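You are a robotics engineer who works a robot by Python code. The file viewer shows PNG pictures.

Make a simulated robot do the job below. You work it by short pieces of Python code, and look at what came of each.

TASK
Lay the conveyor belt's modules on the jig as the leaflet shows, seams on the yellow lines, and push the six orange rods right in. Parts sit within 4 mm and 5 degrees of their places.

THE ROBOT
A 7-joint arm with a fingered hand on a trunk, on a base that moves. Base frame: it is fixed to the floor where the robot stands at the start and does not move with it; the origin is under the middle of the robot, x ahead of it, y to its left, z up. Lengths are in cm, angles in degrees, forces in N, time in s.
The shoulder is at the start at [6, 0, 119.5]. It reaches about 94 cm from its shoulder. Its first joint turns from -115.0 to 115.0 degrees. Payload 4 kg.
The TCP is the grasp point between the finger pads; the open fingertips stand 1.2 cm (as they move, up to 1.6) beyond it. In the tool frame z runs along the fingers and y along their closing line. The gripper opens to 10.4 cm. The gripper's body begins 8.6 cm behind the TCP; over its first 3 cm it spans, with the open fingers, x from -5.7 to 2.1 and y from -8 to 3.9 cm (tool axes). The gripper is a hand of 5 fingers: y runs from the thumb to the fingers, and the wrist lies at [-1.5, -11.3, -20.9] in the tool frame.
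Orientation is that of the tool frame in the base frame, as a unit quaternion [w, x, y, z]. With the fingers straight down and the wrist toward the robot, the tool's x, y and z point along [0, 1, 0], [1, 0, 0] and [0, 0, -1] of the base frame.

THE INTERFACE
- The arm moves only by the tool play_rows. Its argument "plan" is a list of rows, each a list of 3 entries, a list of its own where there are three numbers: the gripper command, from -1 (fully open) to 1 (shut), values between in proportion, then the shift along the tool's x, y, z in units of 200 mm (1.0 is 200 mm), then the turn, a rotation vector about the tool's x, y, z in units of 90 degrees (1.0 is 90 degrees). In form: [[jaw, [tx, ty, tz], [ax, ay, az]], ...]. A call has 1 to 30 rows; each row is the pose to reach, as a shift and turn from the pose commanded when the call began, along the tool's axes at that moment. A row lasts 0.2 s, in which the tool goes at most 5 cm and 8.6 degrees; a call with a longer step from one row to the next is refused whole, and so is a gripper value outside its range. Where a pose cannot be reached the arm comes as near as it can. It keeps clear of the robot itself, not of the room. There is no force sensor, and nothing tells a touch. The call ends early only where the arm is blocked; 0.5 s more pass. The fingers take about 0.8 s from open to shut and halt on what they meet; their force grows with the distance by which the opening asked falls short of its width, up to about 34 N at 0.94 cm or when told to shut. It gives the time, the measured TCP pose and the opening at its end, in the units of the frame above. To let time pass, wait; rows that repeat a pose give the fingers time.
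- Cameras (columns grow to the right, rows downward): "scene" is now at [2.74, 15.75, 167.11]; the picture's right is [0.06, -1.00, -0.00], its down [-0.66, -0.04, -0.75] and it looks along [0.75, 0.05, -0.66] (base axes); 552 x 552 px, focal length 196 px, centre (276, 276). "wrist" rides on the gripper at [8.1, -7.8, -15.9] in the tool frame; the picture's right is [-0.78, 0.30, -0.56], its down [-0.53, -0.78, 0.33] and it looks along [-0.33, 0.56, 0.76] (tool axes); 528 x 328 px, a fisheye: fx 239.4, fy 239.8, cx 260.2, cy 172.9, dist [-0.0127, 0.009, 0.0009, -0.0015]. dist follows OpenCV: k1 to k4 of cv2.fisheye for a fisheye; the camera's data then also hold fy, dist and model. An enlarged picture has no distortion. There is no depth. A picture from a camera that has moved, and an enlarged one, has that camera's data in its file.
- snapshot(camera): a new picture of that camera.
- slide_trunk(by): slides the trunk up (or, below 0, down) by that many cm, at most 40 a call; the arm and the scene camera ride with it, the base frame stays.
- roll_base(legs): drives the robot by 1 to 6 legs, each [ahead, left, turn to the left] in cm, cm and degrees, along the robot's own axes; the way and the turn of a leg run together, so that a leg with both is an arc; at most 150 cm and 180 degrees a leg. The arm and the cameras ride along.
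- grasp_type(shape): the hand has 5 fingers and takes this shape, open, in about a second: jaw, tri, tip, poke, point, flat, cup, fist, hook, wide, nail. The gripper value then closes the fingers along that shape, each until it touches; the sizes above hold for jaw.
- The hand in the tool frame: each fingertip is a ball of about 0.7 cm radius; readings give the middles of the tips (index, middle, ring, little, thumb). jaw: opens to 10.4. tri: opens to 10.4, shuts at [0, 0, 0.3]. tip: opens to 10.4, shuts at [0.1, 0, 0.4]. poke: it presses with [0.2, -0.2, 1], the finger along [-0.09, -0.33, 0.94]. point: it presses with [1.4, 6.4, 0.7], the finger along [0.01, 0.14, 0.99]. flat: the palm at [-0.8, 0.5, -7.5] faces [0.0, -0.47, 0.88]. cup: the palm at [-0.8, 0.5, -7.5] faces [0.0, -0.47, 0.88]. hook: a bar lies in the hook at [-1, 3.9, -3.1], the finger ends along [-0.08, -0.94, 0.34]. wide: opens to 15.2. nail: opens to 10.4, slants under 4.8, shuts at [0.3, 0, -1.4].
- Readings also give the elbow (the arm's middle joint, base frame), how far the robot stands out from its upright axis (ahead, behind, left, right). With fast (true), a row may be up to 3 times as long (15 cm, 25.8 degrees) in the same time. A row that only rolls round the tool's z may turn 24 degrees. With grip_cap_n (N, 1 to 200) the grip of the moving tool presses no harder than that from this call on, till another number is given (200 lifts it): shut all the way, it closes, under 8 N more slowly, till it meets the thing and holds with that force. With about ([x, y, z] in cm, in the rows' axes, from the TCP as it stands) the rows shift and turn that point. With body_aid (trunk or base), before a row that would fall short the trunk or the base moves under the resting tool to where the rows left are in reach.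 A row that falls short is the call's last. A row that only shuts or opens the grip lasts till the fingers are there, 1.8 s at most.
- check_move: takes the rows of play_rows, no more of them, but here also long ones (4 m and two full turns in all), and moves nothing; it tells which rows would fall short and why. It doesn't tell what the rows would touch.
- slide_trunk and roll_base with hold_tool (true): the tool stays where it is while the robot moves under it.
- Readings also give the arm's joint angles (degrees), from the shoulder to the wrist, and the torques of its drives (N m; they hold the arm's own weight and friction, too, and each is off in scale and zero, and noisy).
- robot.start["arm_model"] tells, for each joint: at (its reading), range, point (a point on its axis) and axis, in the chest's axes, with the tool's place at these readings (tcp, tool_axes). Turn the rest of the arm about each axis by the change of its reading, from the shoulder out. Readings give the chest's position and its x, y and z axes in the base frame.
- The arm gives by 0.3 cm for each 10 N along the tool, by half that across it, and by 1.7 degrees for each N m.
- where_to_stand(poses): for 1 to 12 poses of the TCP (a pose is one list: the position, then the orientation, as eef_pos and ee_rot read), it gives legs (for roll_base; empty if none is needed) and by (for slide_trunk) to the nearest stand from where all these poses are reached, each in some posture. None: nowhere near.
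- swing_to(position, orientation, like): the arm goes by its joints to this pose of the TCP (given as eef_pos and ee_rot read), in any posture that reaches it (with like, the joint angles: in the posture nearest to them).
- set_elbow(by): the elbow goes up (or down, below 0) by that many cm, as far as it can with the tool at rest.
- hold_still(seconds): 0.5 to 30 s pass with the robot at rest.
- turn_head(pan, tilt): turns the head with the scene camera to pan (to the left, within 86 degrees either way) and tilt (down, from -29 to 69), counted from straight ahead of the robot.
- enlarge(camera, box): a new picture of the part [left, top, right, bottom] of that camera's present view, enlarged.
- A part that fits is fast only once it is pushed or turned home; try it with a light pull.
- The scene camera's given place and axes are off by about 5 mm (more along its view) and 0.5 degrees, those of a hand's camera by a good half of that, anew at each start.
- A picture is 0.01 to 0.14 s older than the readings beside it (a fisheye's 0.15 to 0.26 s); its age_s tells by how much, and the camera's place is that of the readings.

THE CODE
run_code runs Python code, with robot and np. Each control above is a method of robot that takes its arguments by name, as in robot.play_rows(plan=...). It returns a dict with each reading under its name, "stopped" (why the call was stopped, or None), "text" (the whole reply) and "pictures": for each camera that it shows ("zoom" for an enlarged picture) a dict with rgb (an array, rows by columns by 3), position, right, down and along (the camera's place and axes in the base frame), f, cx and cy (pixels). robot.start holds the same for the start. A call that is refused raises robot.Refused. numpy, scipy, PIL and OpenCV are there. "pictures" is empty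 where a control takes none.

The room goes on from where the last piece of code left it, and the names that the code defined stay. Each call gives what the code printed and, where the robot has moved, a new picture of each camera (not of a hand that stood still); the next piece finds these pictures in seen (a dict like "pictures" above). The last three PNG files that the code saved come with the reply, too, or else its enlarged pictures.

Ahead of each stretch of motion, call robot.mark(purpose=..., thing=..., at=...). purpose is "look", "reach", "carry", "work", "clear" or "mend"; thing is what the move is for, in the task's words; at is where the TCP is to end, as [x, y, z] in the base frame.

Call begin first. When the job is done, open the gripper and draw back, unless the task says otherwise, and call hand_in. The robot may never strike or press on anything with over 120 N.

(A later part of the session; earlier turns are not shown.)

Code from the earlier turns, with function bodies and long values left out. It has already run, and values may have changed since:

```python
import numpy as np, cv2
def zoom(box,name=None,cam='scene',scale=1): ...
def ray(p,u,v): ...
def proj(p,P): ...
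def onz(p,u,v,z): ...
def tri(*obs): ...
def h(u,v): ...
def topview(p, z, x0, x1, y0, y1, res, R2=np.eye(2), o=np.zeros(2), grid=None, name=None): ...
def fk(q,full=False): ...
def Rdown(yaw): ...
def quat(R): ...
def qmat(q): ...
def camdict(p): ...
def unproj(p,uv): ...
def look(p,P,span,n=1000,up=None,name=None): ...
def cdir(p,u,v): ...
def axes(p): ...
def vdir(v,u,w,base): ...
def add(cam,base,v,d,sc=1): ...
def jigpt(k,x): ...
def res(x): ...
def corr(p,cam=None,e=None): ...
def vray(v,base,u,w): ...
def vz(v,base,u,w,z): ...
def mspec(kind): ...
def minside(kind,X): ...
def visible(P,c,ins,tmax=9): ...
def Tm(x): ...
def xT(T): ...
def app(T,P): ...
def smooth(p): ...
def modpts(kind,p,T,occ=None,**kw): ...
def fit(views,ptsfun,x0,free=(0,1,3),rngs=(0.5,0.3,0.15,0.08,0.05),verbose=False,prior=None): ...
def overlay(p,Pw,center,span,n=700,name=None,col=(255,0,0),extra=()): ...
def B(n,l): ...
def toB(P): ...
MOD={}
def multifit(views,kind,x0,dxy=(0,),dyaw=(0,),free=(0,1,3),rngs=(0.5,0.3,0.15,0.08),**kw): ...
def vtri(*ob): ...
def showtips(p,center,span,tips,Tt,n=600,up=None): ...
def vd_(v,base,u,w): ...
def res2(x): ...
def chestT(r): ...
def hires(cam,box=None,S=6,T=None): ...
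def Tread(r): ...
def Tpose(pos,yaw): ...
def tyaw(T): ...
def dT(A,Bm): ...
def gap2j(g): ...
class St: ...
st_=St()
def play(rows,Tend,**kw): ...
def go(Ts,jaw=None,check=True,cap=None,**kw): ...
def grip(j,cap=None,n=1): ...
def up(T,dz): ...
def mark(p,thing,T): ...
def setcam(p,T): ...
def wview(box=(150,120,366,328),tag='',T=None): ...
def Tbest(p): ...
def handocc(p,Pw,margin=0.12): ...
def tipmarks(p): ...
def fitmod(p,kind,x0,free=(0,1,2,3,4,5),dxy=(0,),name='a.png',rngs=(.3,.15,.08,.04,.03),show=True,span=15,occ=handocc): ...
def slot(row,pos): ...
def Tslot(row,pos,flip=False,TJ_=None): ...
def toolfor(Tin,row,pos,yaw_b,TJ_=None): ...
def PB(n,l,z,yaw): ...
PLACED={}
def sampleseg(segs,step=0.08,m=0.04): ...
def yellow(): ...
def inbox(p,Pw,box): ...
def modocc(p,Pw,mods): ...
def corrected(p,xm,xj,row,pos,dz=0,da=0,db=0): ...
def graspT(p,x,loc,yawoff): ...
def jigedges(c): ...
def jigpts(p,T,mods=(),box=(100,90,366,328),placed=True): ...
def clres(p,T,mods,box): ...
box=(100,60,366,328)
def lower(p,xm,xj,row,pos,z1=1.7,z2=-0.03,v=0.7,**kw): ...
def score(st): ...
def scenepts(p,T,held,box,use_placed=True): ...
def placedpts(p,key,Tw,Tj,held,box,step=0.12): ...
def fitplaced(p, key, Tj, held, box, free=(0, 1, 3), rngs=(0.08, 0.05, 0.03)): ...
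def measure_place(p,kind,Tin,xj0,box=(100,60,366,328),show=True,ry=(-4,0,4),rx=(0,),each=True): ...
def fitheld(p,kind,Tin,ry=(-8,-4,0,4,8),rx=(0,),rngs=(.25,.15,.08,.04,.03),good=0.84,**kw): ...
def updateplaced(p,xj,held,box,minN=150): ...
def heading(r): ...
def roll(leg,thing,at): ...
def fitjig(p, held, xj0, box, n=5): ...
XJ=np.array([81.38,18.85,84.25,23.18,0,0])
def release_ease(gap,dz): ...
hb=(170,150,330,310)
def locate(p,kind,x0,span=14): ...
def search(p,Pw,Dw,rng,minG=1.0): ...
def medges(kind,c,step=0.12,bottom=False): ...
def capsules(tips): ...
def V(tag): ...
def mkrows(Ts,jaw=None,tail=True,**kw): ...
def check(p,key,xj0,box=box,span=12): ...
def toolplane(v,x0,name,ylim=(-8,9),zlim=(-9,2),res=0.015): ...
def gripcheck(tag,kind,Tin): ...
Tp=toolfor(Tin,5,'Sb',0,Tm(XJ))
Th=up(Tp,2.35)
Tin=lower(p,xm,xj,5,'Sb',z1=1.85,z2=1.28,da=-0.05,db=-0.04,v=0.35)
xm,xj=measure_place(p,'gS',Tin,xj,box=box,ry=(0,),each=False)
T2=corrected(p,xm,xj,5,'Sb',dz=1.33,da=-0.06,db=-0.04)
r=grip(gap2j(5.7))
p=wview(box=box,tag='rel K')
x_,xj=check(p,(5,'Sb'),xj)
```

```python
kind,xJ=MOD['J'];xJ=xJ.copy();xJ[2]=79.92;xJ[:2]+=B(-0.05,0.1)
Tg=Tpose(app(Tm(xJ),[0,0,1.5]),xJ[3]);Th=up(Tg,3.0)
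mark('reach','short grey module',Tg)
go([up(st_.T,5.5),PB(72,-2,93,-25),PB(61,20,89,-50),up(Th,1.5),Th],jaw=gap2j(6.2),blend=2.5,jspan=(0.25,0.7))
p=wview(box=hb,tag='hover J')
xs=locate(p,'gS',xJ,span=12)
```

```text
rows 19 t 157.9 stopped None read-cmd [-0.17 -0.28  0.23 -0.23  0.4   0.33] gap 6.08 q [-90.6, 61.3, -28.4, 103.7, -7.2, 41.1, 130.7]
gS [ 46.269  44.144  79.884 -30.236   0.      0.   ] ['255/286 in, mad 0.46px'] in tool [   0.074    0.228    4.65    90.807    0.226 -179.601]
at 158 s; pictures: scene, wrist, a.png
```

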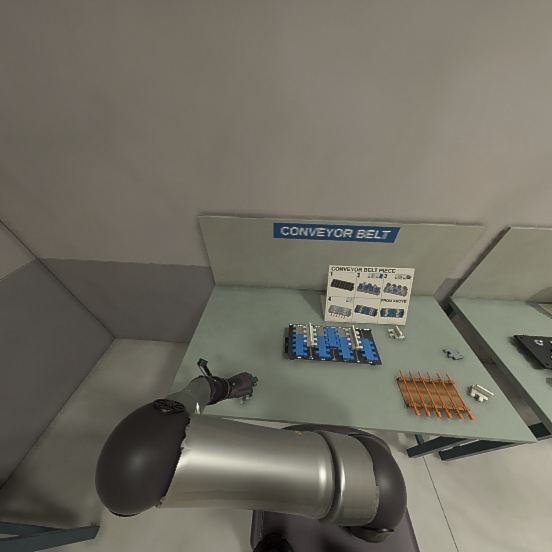

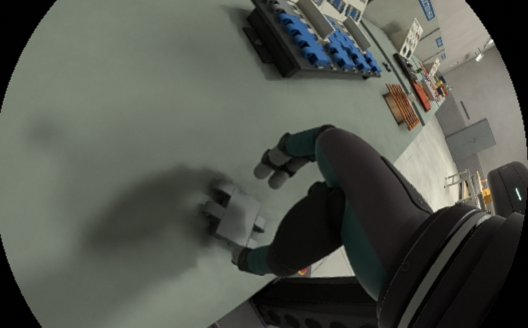

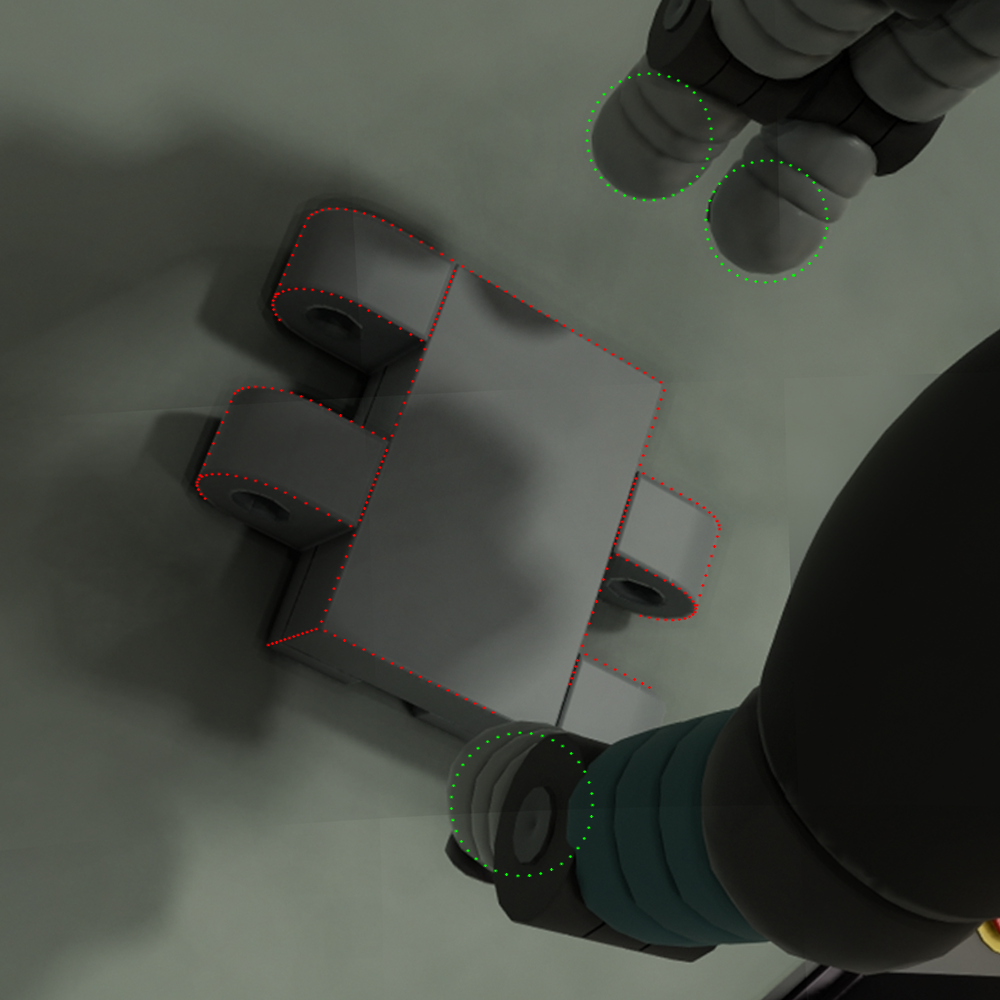

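```python
S4=hires('scene',[275,312,500,425]);S4c=corr(S4)
look(S4c,np.r_[B(82,-15),85],42,1200,name='b.png')
Tg,Tin=graspT(p,xs,[0,0,1.48],0);print(dT(st_.T,Tg))
go(Tg,v=1.6,jaw=gap2j(5.8),jspan=(0,1),tail=False)
r=grip(1,cap=9)
Tin=gripcheck('grip J','gS',Tm([0.05,0,1.48,90,0,180]))
```

```text
[ 0.203 -0.067 -3.171  0.     0.    -0.641]
rows 3 t 158.9 stopped None read-cmd [-0.16 -0.08  0.14 -0.27  0.24  0.5 ] gap 5.87 q [-89.1, 66.0, -26.8, 101.3, -7.0, 39.0, 132.5]
rows 1 t 160.2 stopped None read-cmd [-0.19 -0.08  0.12 -0.27  0.24  0.5 ] gap 4.44 q [-89.2, 66.0, -26.8, 101.4, -7.0, 39.0, 132.5]
tips [[0.95, 2.92, 0.41], [-0.79, 2.9, 0.38], [-2.5, -0.69, -5.8], [-3.56, -0.8, -6.51], [0.01, -3.12, 0.2]]
gS held [ 46.219  44.344  79.902 -30.05    0.322   0.696] ['194/230 in, mad 0.43px']
in tool [   0.071   -0.085    1.407   90.148   -0.25  -178.949] [[ 0.95  2.92  0.41]
 [-0.79  2.9   0.38]
 [ 0.01 -3.12  0.2 ]]
at 160 s; pictures: scene, wrist, b.png, a.png
```

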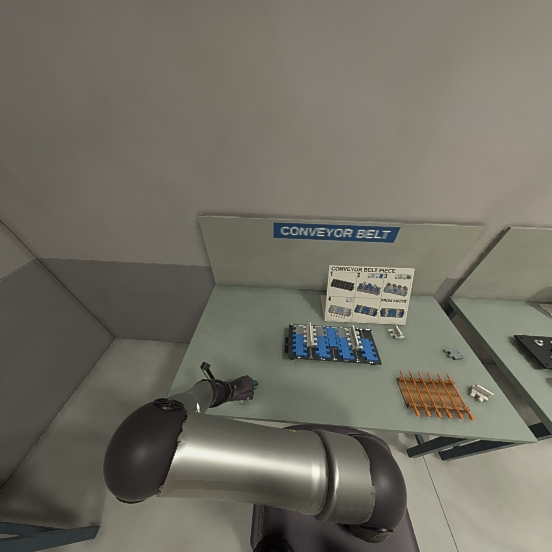

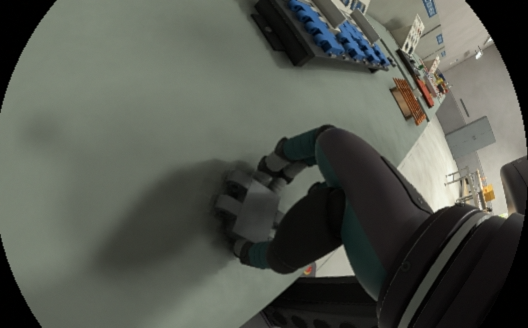

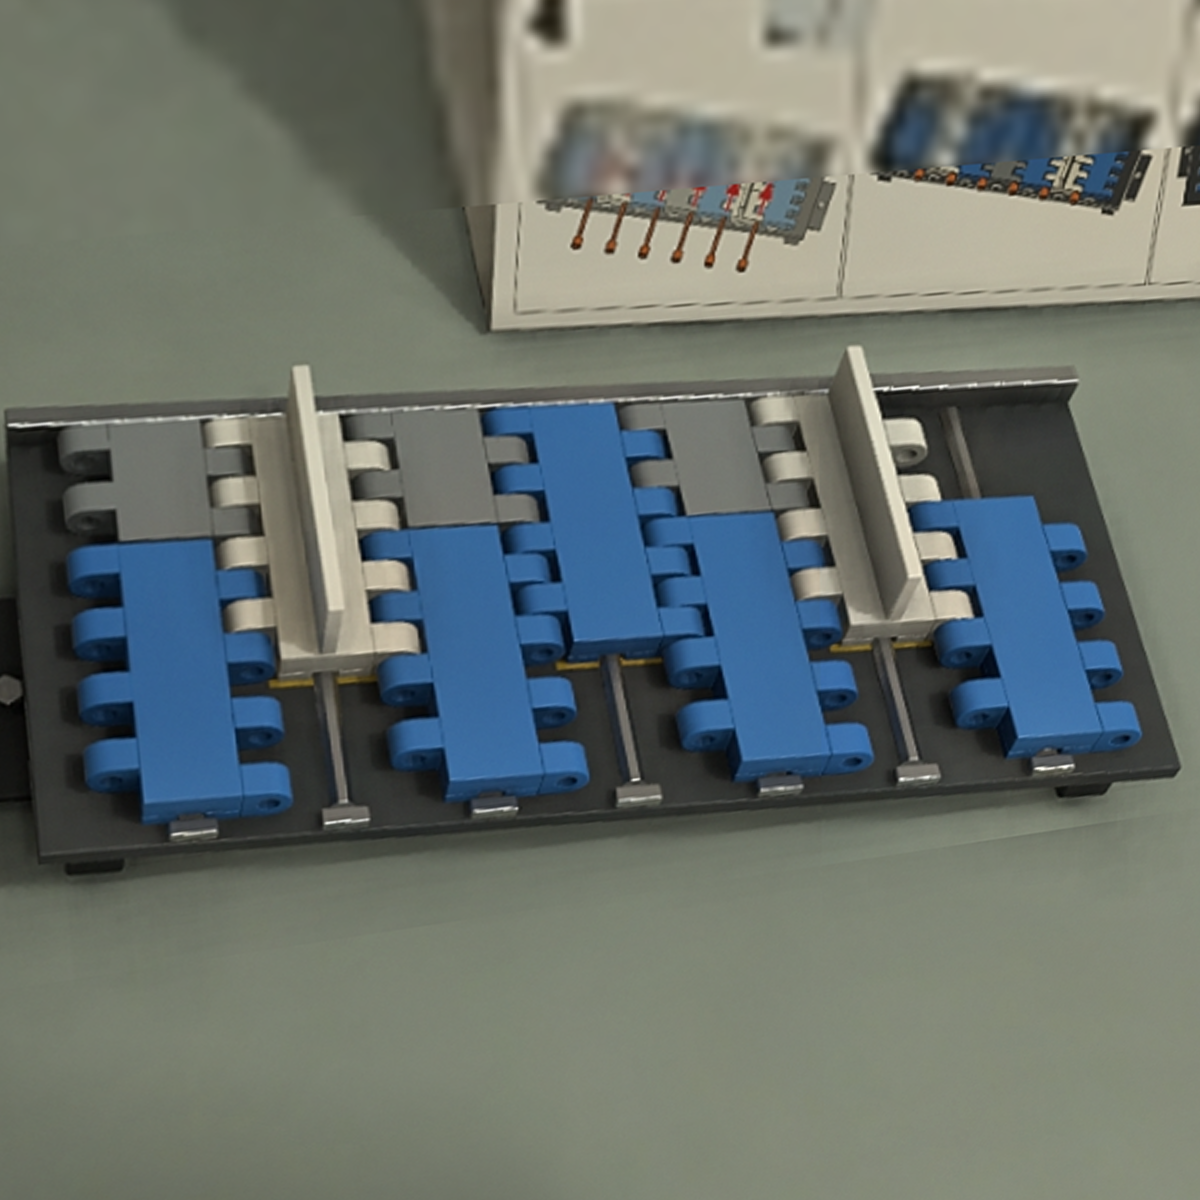

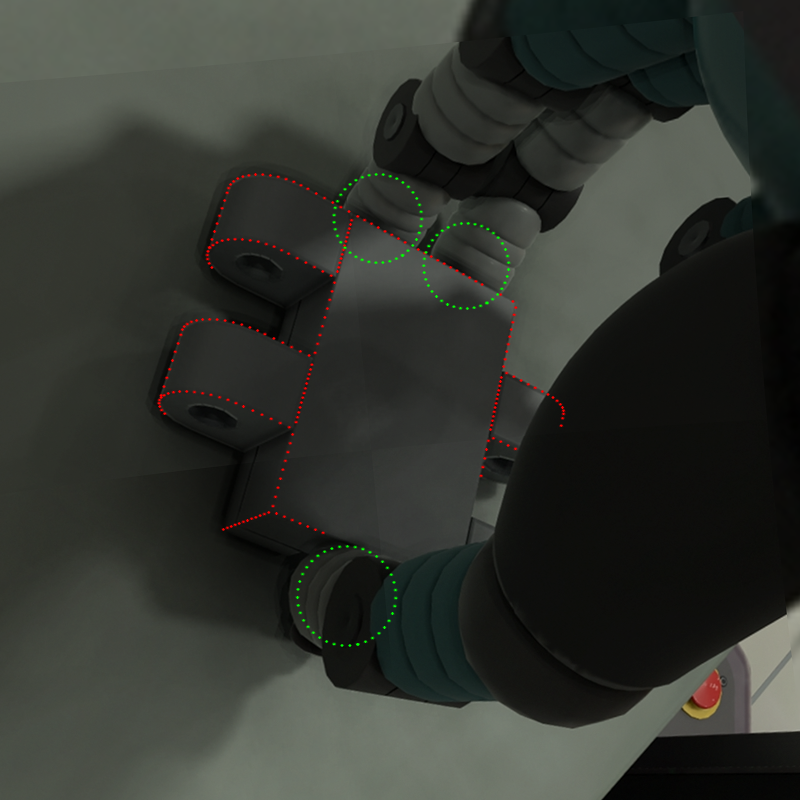

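```python
Tp=toolfor(Tin,4,'Sf',0,Tm(XJ));Th=up(Tp,2.3)
mark('carry','short grey module',up(Tp,1.3))
r=go([up(st_.T,7),PB(68,-8,91.5,-8),up(Th,3.0),Th],blend=2.5,v=3.6,acc=1.2)
assert r['finger_gap']>4
p=wview(box=box,tag='hover place J')
xm,xj=measure_place(p,'gS',Tin,XJ,box=box,ry=(-3,0,3));print(p['tips'])
```

```text
rows 20 t 164.6 stopped None read-cmd [ 0.06 -0.04 -0.05  0.17  0.42 -0.08] gap 4.38 q [-42.8, 85.9, -67.6, 125.3, -40.4, -69.0, 82.3]
gS held [76.864 16.912 86.709 22.946  0.036 -0.583] ['204/223 in, mad 0.45px']
jig [81.427 18.904 84.437 23.087  0.097  0.083] ['979/1099 in, mad 0.45px']
module in jig [-4.982 -0.04   2.264 -0.14  -0.061 -0.666] in tool [   0.088   -0.009    1.394   90.309    0.027 -179.852]
   (4, 'Lb') [-0.03 -0.07  0.    0.14] ['192/199 in, mad 0.32px']
   (7, 'Lf') [ 0.02 -0.03  0.    0.23] ['69/69 in, mad 0.15px']
   (5, 'Lf') [-0.12 -0.08  0.    0.11] ['38/77 in, mad 0.20px']
   (3, 'Lf') [-0.04  0.02  0.    0.26] ['463/492 in, mad 0.50px']
   (1, 'Lf') [-0.04  0.03  0.   -0.03] ['356/366 in, mad 0.40px']
   (2, 'Lb') [-0.01  0.04  0.    0.13] ['503/644 in, mad 0.48px']
   (1, 'Sb') [ 0.   -0.03  0.    0.18] ['95/101 in, mad 0.27px']
   (3, 'Sb') [-0.02  0.01  0.   -0.34] ['242/244 in, mad 0.50px']
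[[ 0.87  2.85  0.42]
 [-0.77  2.84  0.4 ]
 [-2.52 -0.41 -6.64]
 [-3.68 -0.43 -7.06]
 [ 0.01 -3.12  0.2 ]]
at 165 s; pictures: scene, wrist, a.png
```

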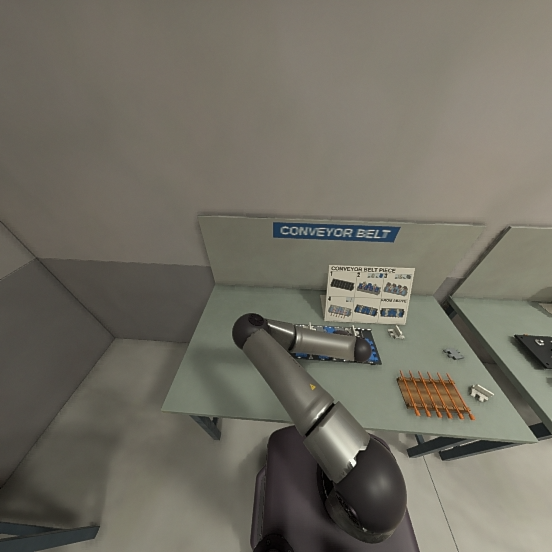

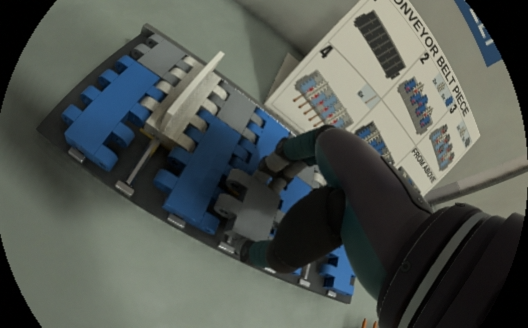

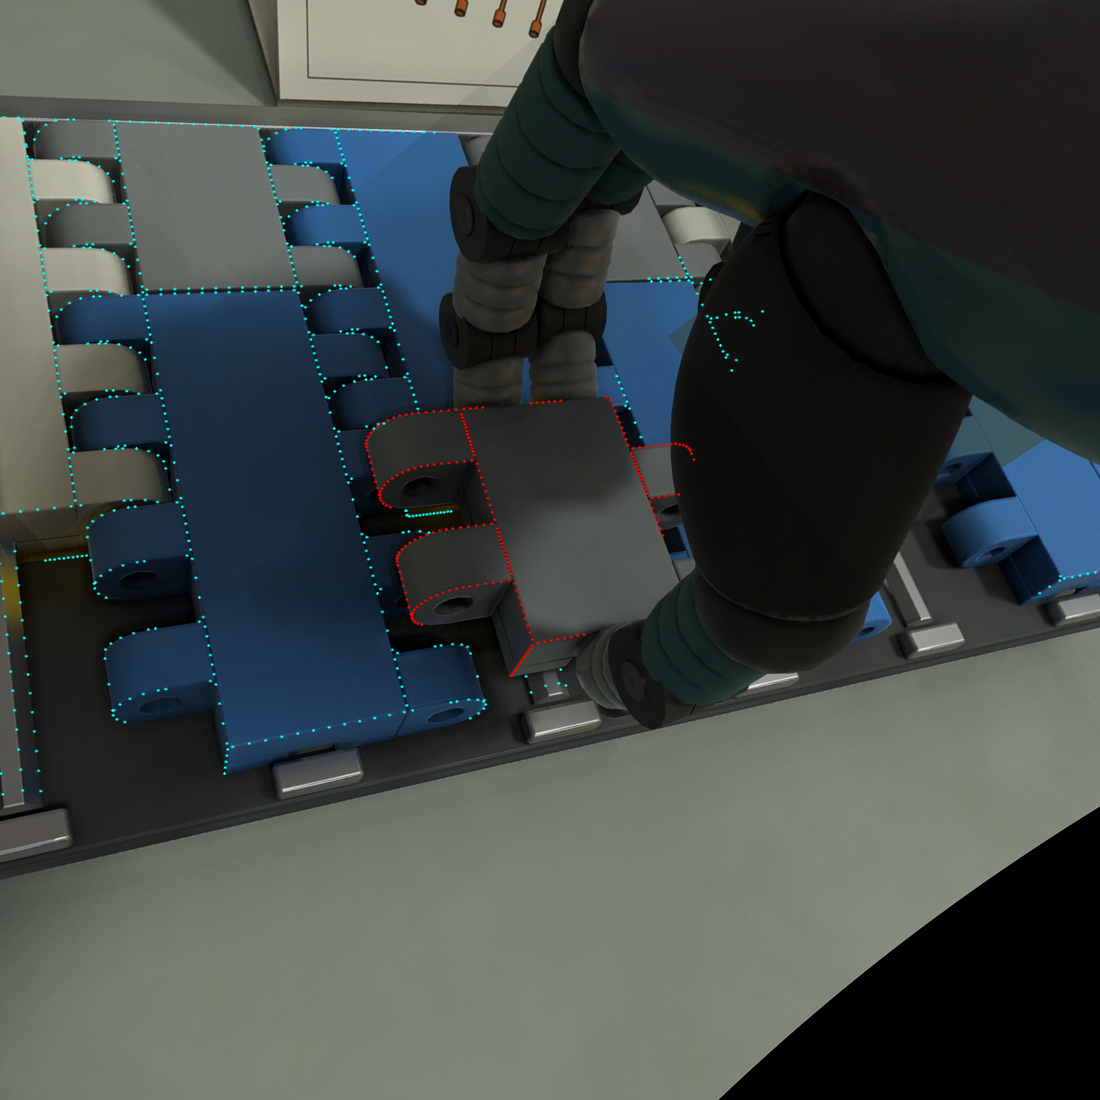

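```python
Tin=lower(p,xm,xj,4,'Sf',z1=1.85,z2=1.25,da=-0.07,db=-0.02,v=0.35)
p=wview(box=box,tag='down J')
xm,xj=measure_place(p,'gS',Tin,xj,box=box,ry=(0,),each=False)
```

```text
corr [-0.076 -0.032 -1.015  0.588  0.317  0.143]
rows 5 t 165.8 stopped None read-cmd [ 0.11 -0.02  0.09 -0.01  0.1   0.35] gap 4.34 q [-42.3, 86.8, -67.1, 125.0, -39.4, -70.0, 81.8]
gS held [76.811 16.901 85.76  23.619 -0.229  0.25 ] ['201/222 in, mad 0.43px']
jig [81.407 18.923 84.378 23.193  0.044 -0.051] ['923/1014 in, mad 0.46px']
module in jig [-5.022 -0.05   1.378  0.425 -0.273  0.301] in tool [   0.091   -0.013    1.397   90.21     0.136 -179.399]
at 166 s; pictures: scene, wrist, a.png
```

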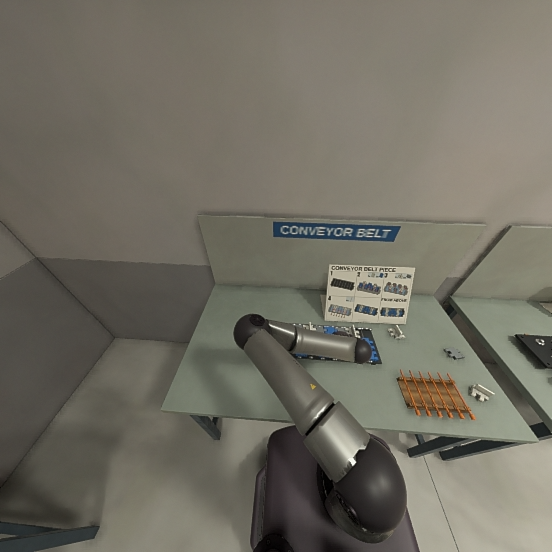

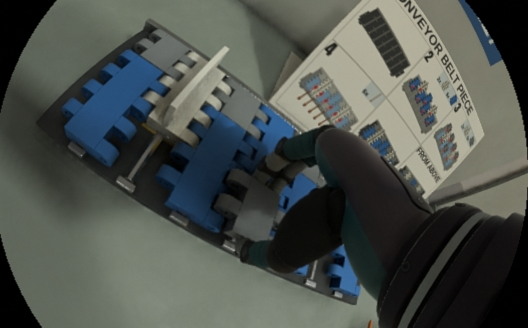

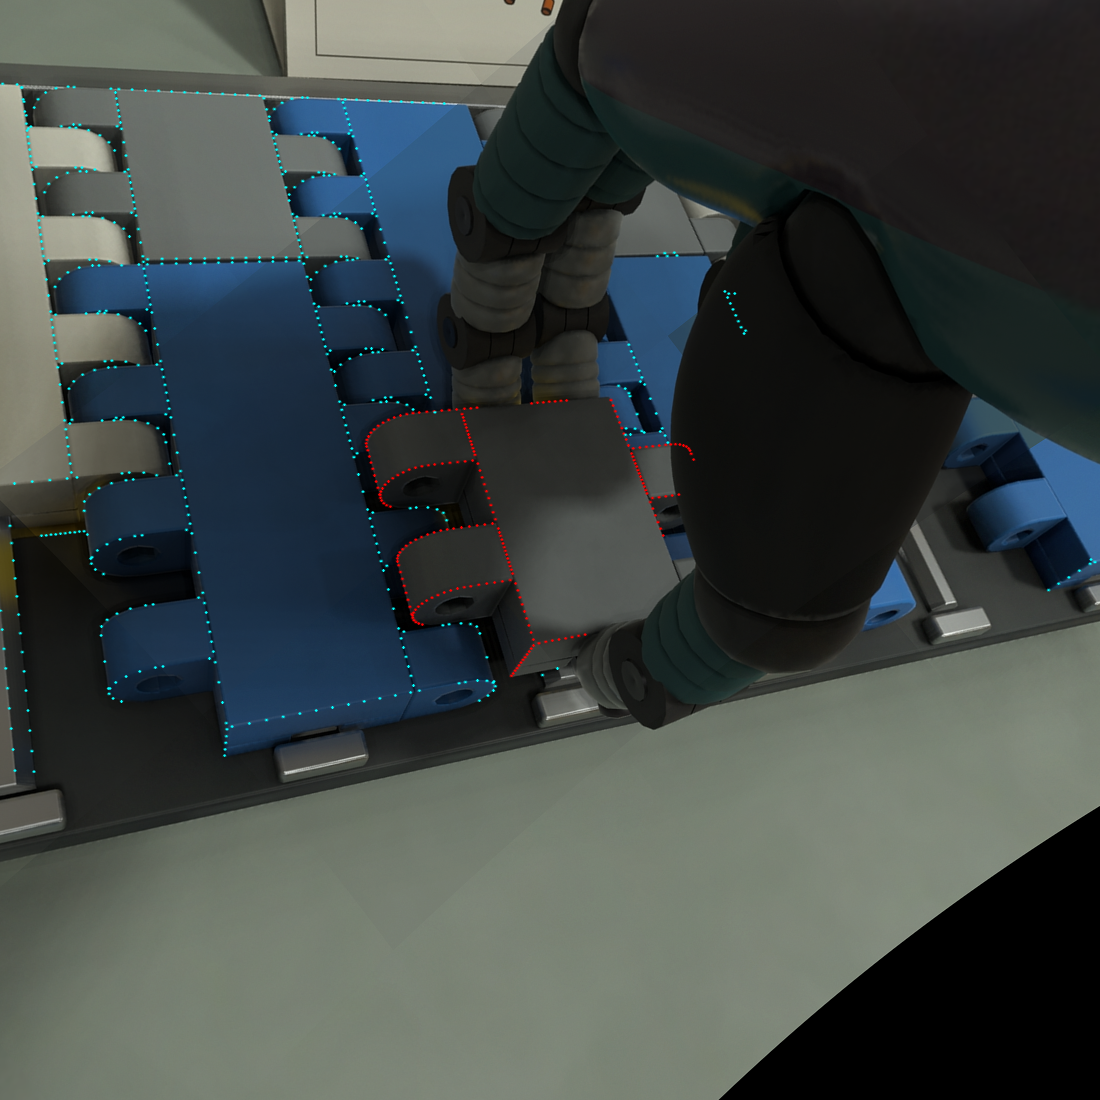

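```python
mark('clear','short grey module',up(st_.T,4))
r=grip(gap2j(5.6))
p=wview(box=box,tag='rel J')
PLACED[(4,'Sf')]=('gS',Tm([-5.05,-0.03,0,0]))
x_,xj=check(p,(4,'Sf'),xj)
print(st_.r['elbow'],st_.r['joint angles'])
for k in 'HIN':
    kind,x_=MOD[k];x_=x_.copy();x_[2]=79.92
    x_,s_=multifit([S4c],kind,x_,dxy=(-.2,.2),rngs=(.3,.15,.08));print(k,toB(x_[:3]),x_[3]-23.4,s_,toB(MOD[k][1][:3]))
```

```text
rows 1 t 167.2 stopped None read-cmd [ 0.08 -0.03  0.08 -0.01  0.1   0.35] gap 5.83 q [-42.3, 86.8, -67.1, 125.0, -39.4, -70.0, 81.8]
tips [[0.92, 3.84, 0.4], [-0.86, 3.6, 0.41], [-2.46, -0.57, -5.73], [-3.71, -0.71, -6.27], [0.0, -3.67, 0.26]]
jig [81.457 18.931 84.391 23.162 -0.011 -0.005] ['963/1067 in, mad 0.45px']
 z 0 [-0.14 -0.07  0.   -0.03] ['196/203 in, mad 0.57px']
 z 0.1 [-0.19 -0.04  0.1  -0.06] ['143/205 in, mad 0.79px']
 z 0.2 [-0.26 -0.01  0.2   0.01] ['132/207 in, mad 0.59px']
 z 0.4 [-0.26  0.07  0.4   0.19] ['112/211 in, mad 0.45px']
[50.22, 39.45, 120.41] [-42.3, 86.8, -67.1, 125.0, -39.4, -70.0, 81.8]
H [ 91.783 -48.731  79.92 ] 4.818794518923209 ['391/433 in, mad 0.27px'] [ 91.735 -48.873  79.765]
I [ 66.667 -71.335  79.92 ] 49.84522248700255 ['345/381 in, mad 0.37px'] [ 66.522 -71.405  80.065]
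N [ 83.01  -71.277  79.92 ] 13.48109770380934 ['314/339 in, mad 0.31px'] [ 82.958 -71.612  79.55 ]
at 167 s; pictures: scene, wrist, a.png
```

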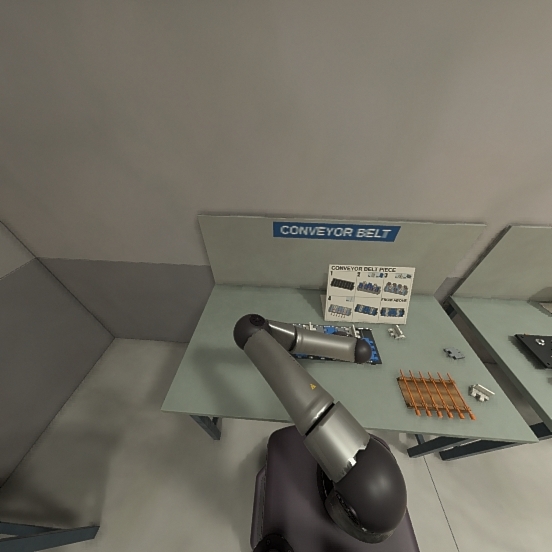

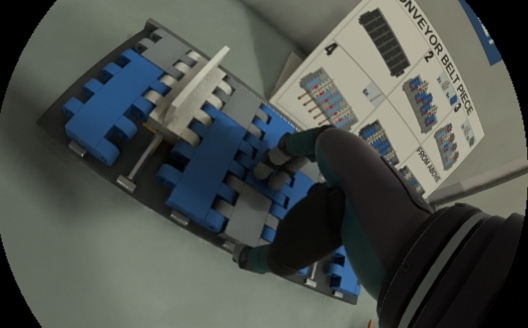

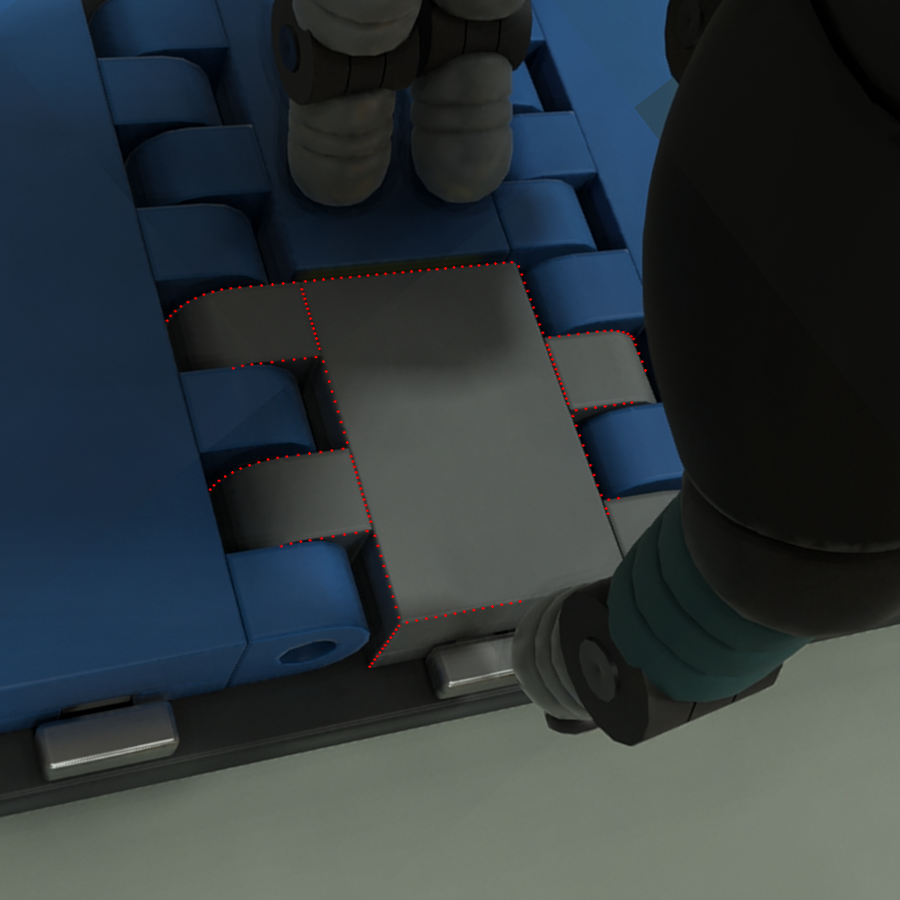

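```python
c0=toB(st_.T[:3,3])
go([up(st_.T,3),PB(c0[0]+1,c0[1],93.5,3)],jaw=gap2j(6.2),blend=1.5,jspan=(0.3,1),tail=False)
xN=np.r_[B(83.0,-71.4),79.92,13.3+23.4,0,0]
r=roll([0,-25,0],'short grey module',np.r_[xN[:2],81.4])
print(toB(np.r_[r['robot x, y, heading'][:2],0]))
```

```text
rows 4 t 168.7 stopped None read-cmd [-0.03  0.07 -0.06 -0.1   0.06  0.42] gap 6.1 q [-42.6, 80.3, -76.1, 125.3, -51.4, -73.2, 84.1]
t: 170.6
eef_pos: [87.94, -5.59, 93.49]
ee_rot: [-0.001, 0.525, 0.851, -0.002]
finger_gap: 6.1
shape: tri
fingertips: [[0.92, 3.84, 0.4], [-0.89, 3.83, 0.44], [-2.52, -0.81, -5.5], [-3.6, -0.98, -6.22], [-0.03, -3.86, 0.33]]
joint angles: [-42.6, 80.3, -76.1, 125.2, -51.4, -73.3, 84.1]
joint torques: [0.41, -14.26, -7.08, -0.04, 0.78, -0.01, 0.03]
elbow: [60.5, 16.29, 124.66]
trunk travel left (down, up): [-76.7, 22.3]
robot x, y, heading: [41.31, -17.63, 23.9]
stands out: [54.8, 27.6, 31.2, 27.6]
chest position: [41.25, -17.81, 118.86]
chest axes: [[0.9148, 0.4039, -0.0015], [-0.4039, 0.9148, -0.0018], [0.0006, 0.0022, 1.0]]
head pan, tilt: [3.6, 41.5]
[[ 10.216 -22.747   0.05 ]
 [ 10.07  -22.679   0.05 ]
 [ 10.02  -22.728   0.   ]] -0.11285998161843835
read-cmd [ 0.088  0.044 -0.01  -0.134  0.218  0.37 ]
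[ 30.911 -32.586   0.   ]
at 171 s; pictures: scene, wrist
```

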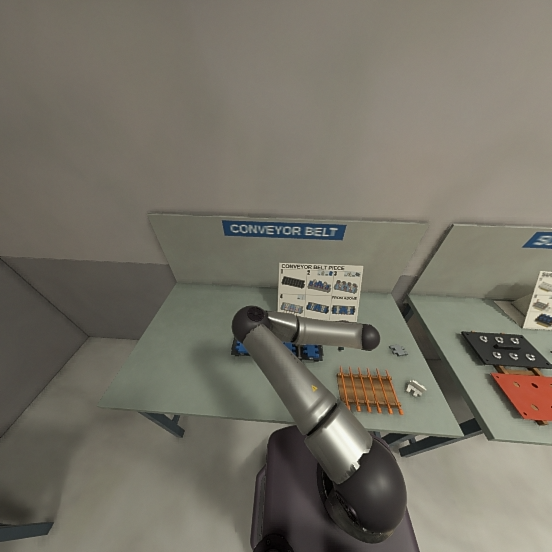

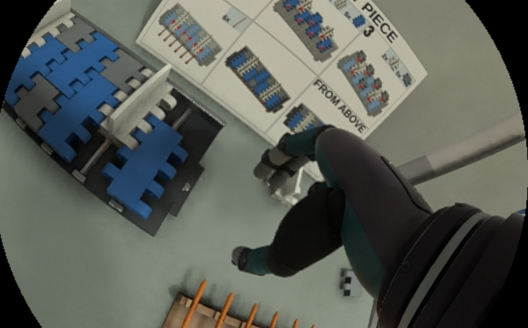

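```python
Tg=Tpose(app(Tm(xN),[0,0,1.5]),xN[3]);Th=up(Tg,3.0)
mark('reach','short grey module',Tg)
go([PB(82,-68,91,12),up(Th,1.5),Th],blend=3)
print(st_.r['elbow'])
p=wview(box=hb,tag='hover N')
xs=locate(p,'gS',xN,span=12)
```

```text
rows 14 t 174.4 stopped None read-cmd [ 0.11  0.18 -0.14  0.26  0.26  0.68] gap 6.12 q [15.8, 95.4, -74.1, 70.1, -53.5, -82.8, 71.9]
[81.31, -10.74, 115.16]
gS [104.378 -32.614  80.034  36.103   0.      0.   ] ['258/272 in, mad 0.44px'] in tool [ -0.014  -0.247   4.316  91.279   0.058 179.642]
at 174 s; pictures: scene, wrist, a.png
```

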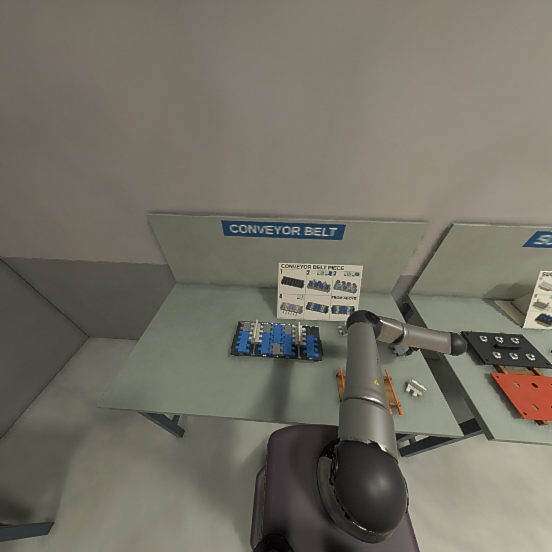

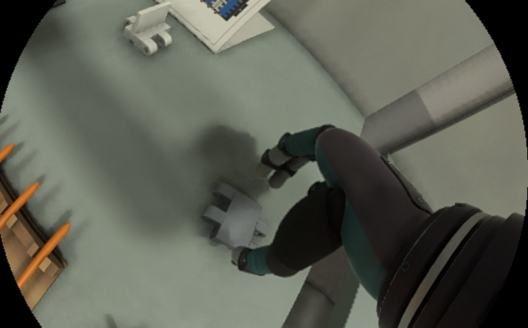

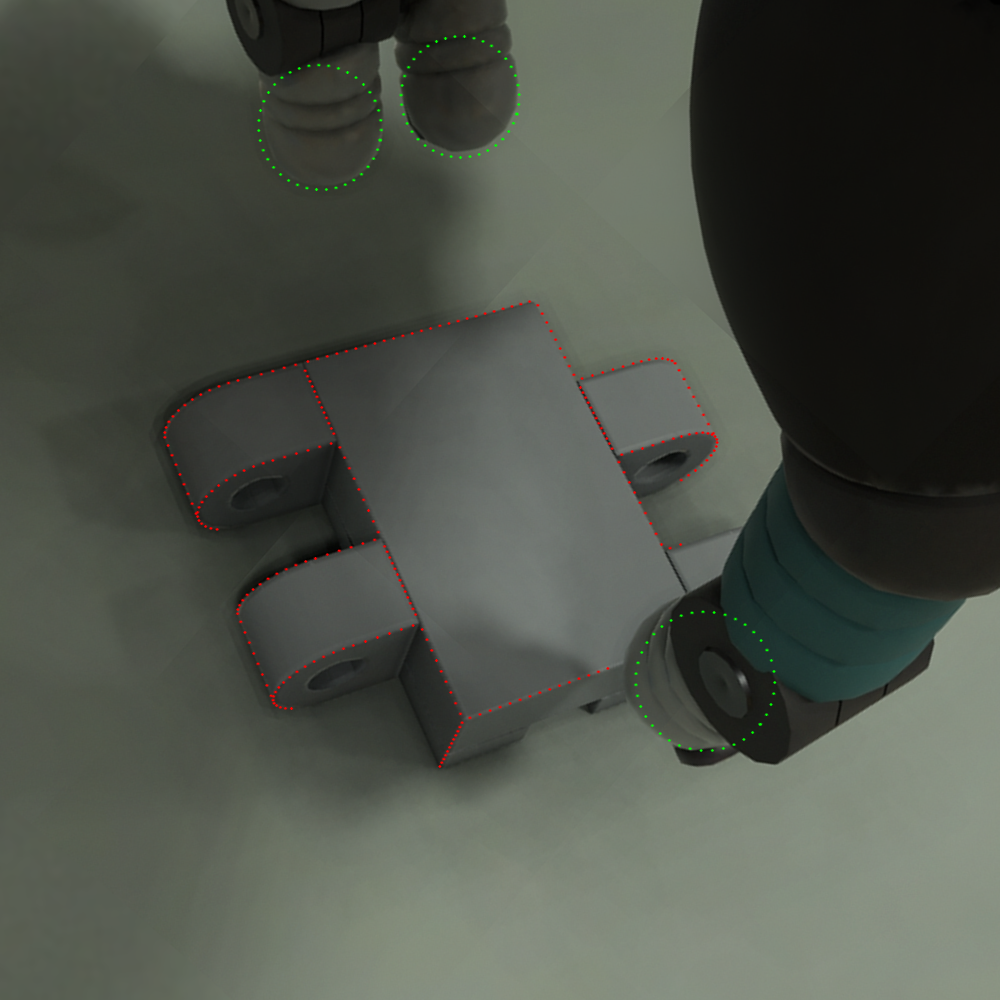

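```python
Tg,Tin=graspT(p,xs,[0,0,1.5],0);print(dT(st_.T,Tg))
go(Tg,v=1.6,jaw=gap2j(5.8),jspan=(0,1),tail=False)
r=grip(1,cap=9)
Tin=gripcheck('grip N','gS',Tm([0.05,0,1.48,90,0,180]))
```

```text
[-0.207 -0.142 -2.816  0.     0.    -0.938]
rows 3 t 175.8 stopped None read-cmd [ 0.18  0.13 -0.08  0.16  0.31  0.65] gap 5.84 q [16.5, 97.6, -72.2, 68.9, -52.1, -80.3, 71.1]
rows 1 t 177.2 stopped None read-cmd [ 0.19  0.08 -0.08  0.16  0.31  0.65] gap 4.38 q [16.6, 97.6, -72.2, 68.8, -52.2, -80.3, 71.1]
tips [[0.99, 2.95, 0.4], [-0.91, 2.83, 0.39], [-2.49, -0.71, -6.07], [-3.59, -0.84, -6.55], [0.02, -3.04, 0.32]]
gS held [104.526 -32.706  80.047  35.95   -0.037   0.298] ['198/217 in, mad 0.38px']
in tool [ -0.104   0.07    1.514  90.458   0.194 179.993] [[ 0.99  2.95  0.4 ]
 [-0.91  2.83  0.39]
 [ 0.02 -3.04  0.32]]
at 177 s; pictures: scene, wrist, a.png
```

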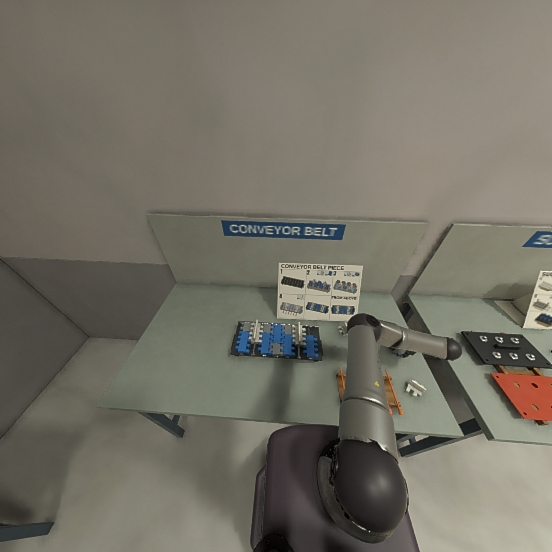

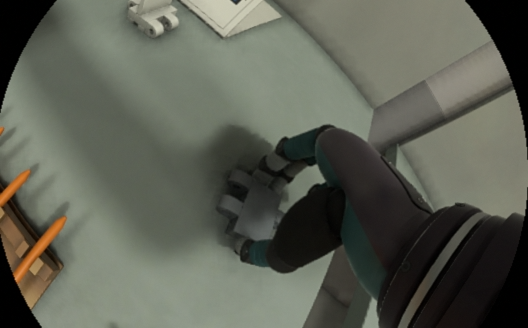

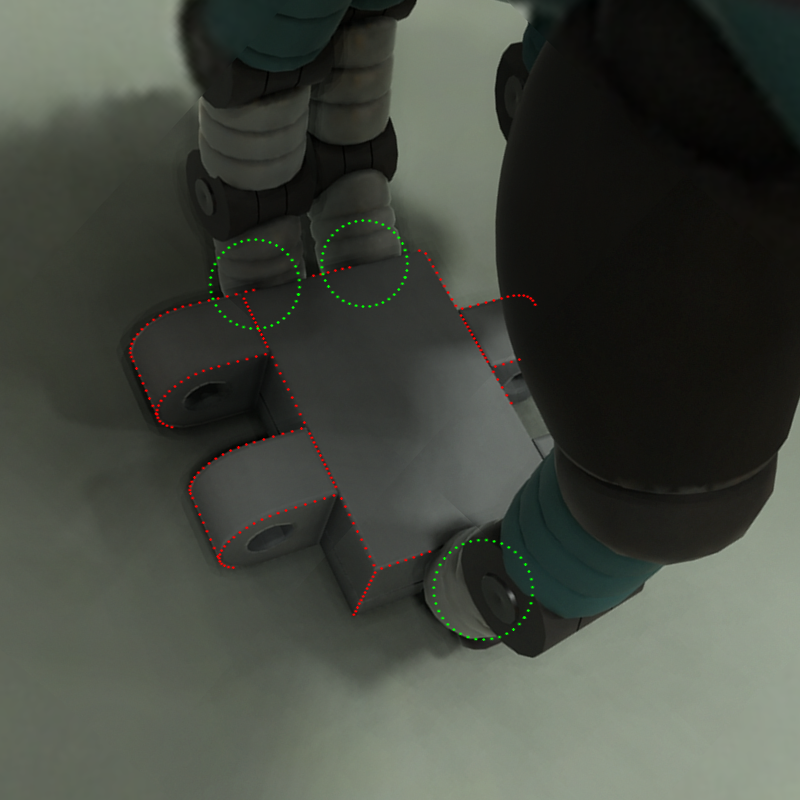

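```python
Tp=toolfor(Tin,7,'Sb',0,Tm(XJ));Th=up(Tp,2.3)
mark('carry','short grey module',up(Tp,1.2))
r=go([up(st_.T,7),PB(85.5,-42,91.5,3),up(Th,3.0),Th],blend=2.5,v=3.6,acc=1.2)
assert r['finger_gap']>4
print(r['elbow'])
p=wview(box=box,tag='hover place N')
xm,xj=measure_place(p,'gS',Tin,XJ,box=box,ry=(-3,0,3));print(p['tips'])
```

```text
rows 19 t 182.1 stopped None read-cmd [-0.12 -0.07 -0.09  0.    0.14  0.6 ] gap 4.32 q [-52.7, 83.8, -68.2, 110.1, -49.1, -52.6, 102.7]
[54.89, 18.12, 122.9]
gS held [91.754  6.992 86.701 24.232  0.949 -0.381] ['199/218 in, mad 0.54px']
jig [81.573 18.835 84.598 23.177  0.332  0.26 ] ['786/929 in, mad 0.65px']
module in jig [  4.685 -14.884   2.198   1.051   0.621  -0.647] in tool [ -0.081   0.009   1.486  90.01   -0.632 179.551]
   (4, 'Lb') [-0.04 -0.05  0.    0.  ] ['141/163 in, mad 0.48px']
   (7, 'Lf') [ 0.01 -0.06  0.   -0.09] ['350/386 in, mad 0.67px']
   (5, 'Lf') [-0.09 -0.05  0.   -0.11] ['283/320 in, mad 0.48px']
   (6, 'Lb') [-0.05 -0.05  0.   -0.02] ['621/747 in, mad 0.70px']
   (5, 'Sb') [-0.11  0.01  0.    0.49] ['257/281 in, mad 0.50px']
[[ 0.99  2.95  0.4 ]
 [-0.91  2.83  0.39]
 [-2.57 -0.51 -6.5 ]
 [-3.65 -0.45 -6.94]
 [ 0.02 -3.04  0.32]]
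at 182 s; pictures: scene, wrist, a.png
```

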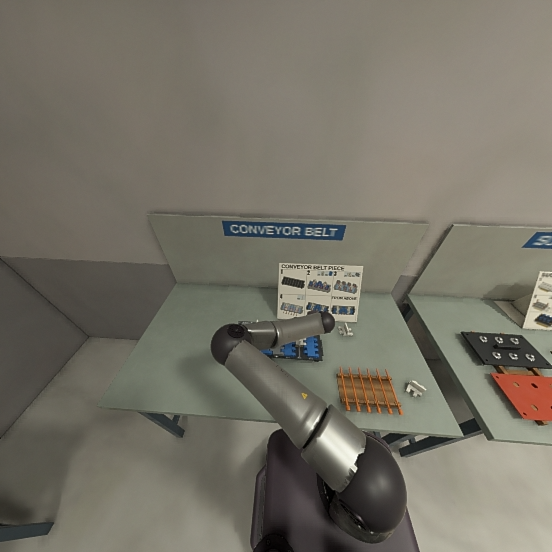

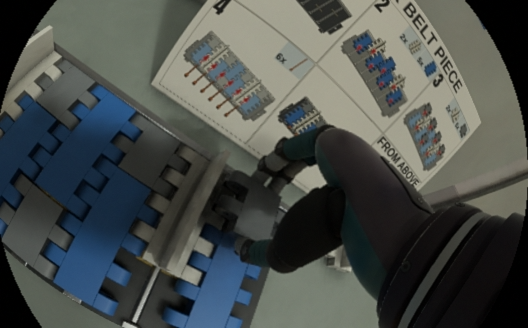

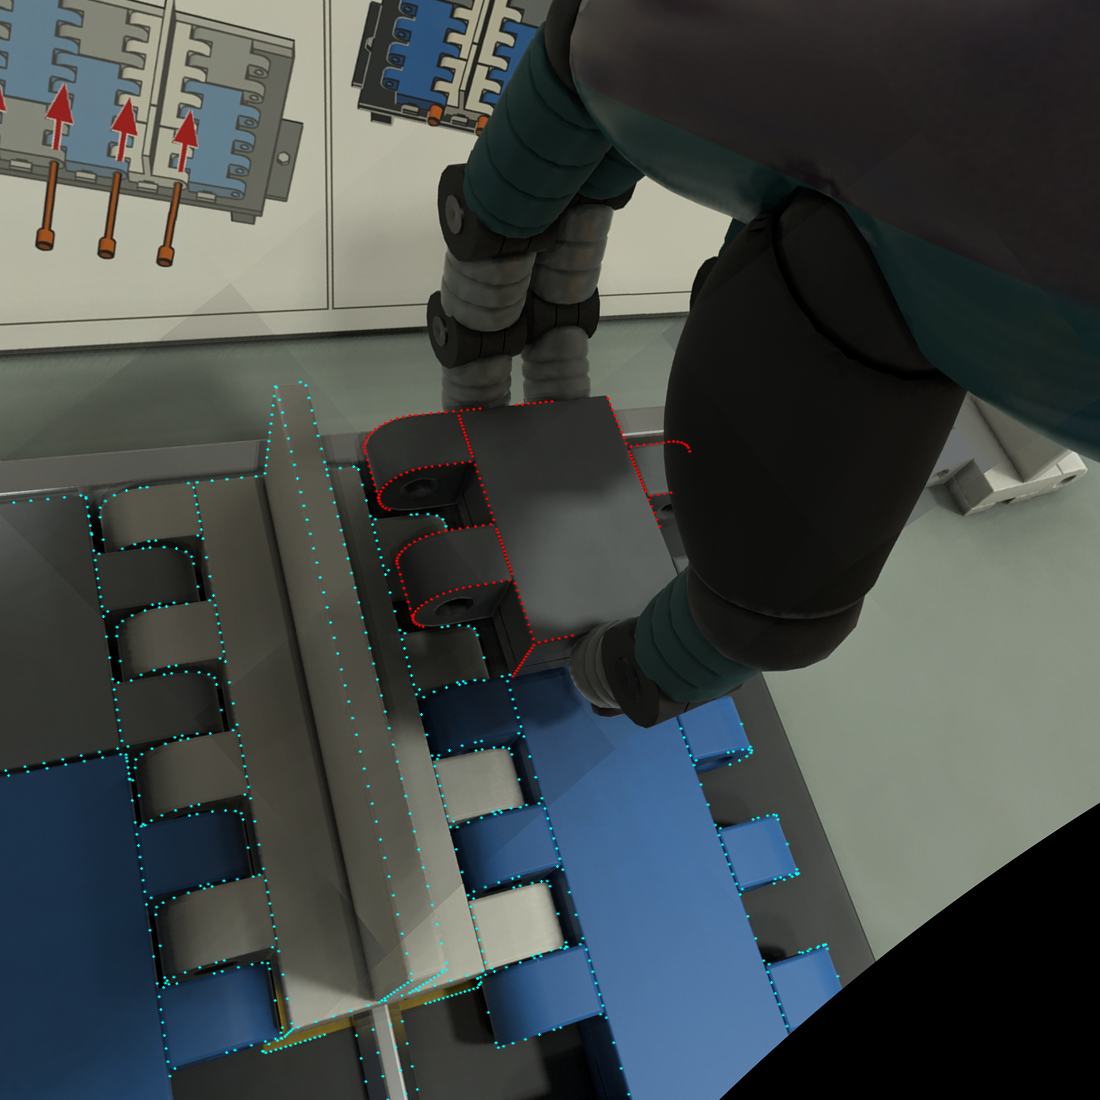

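```python
Tin=lower(p,xm,xj,7,'Sb',z1=1.9,z2=1.2,da=-0.01,db=-0.04,v=0.35)
p=wview(box=box,tag='down N')
xm,xj=measure_place(p,'gS',Tin,xj,box=box,ry=(0,),each=False)
```

```text
corr [ 0.329 -0.046 -0.999  0.834 -0.315 -1.059]
rows 6 t 183.4 stopped None read-cmd [ 0.   -0.09  0.06 -0.23  0.33  0.84] gap 4.32 q [-52.0, 84.6, -67.0, 109.4, -47.3, -51.9, 102.6]
gS held [92.142  6.951 85.787 23.418  0.582  0.168] ['195/220 in, mad 0.51px']
jig [81.561 18.914 84.551 23.374  0.416  0.253] ['754/888 in, mad 0.71px']
module in jig [  4.958 -15.173   1.339   0.043   0.167  -0.085] in tool [ -0.078   0.007   1.48   90.003  -0.618 179.596]
at 183 s; pictures: scene, wrist, a.png
```

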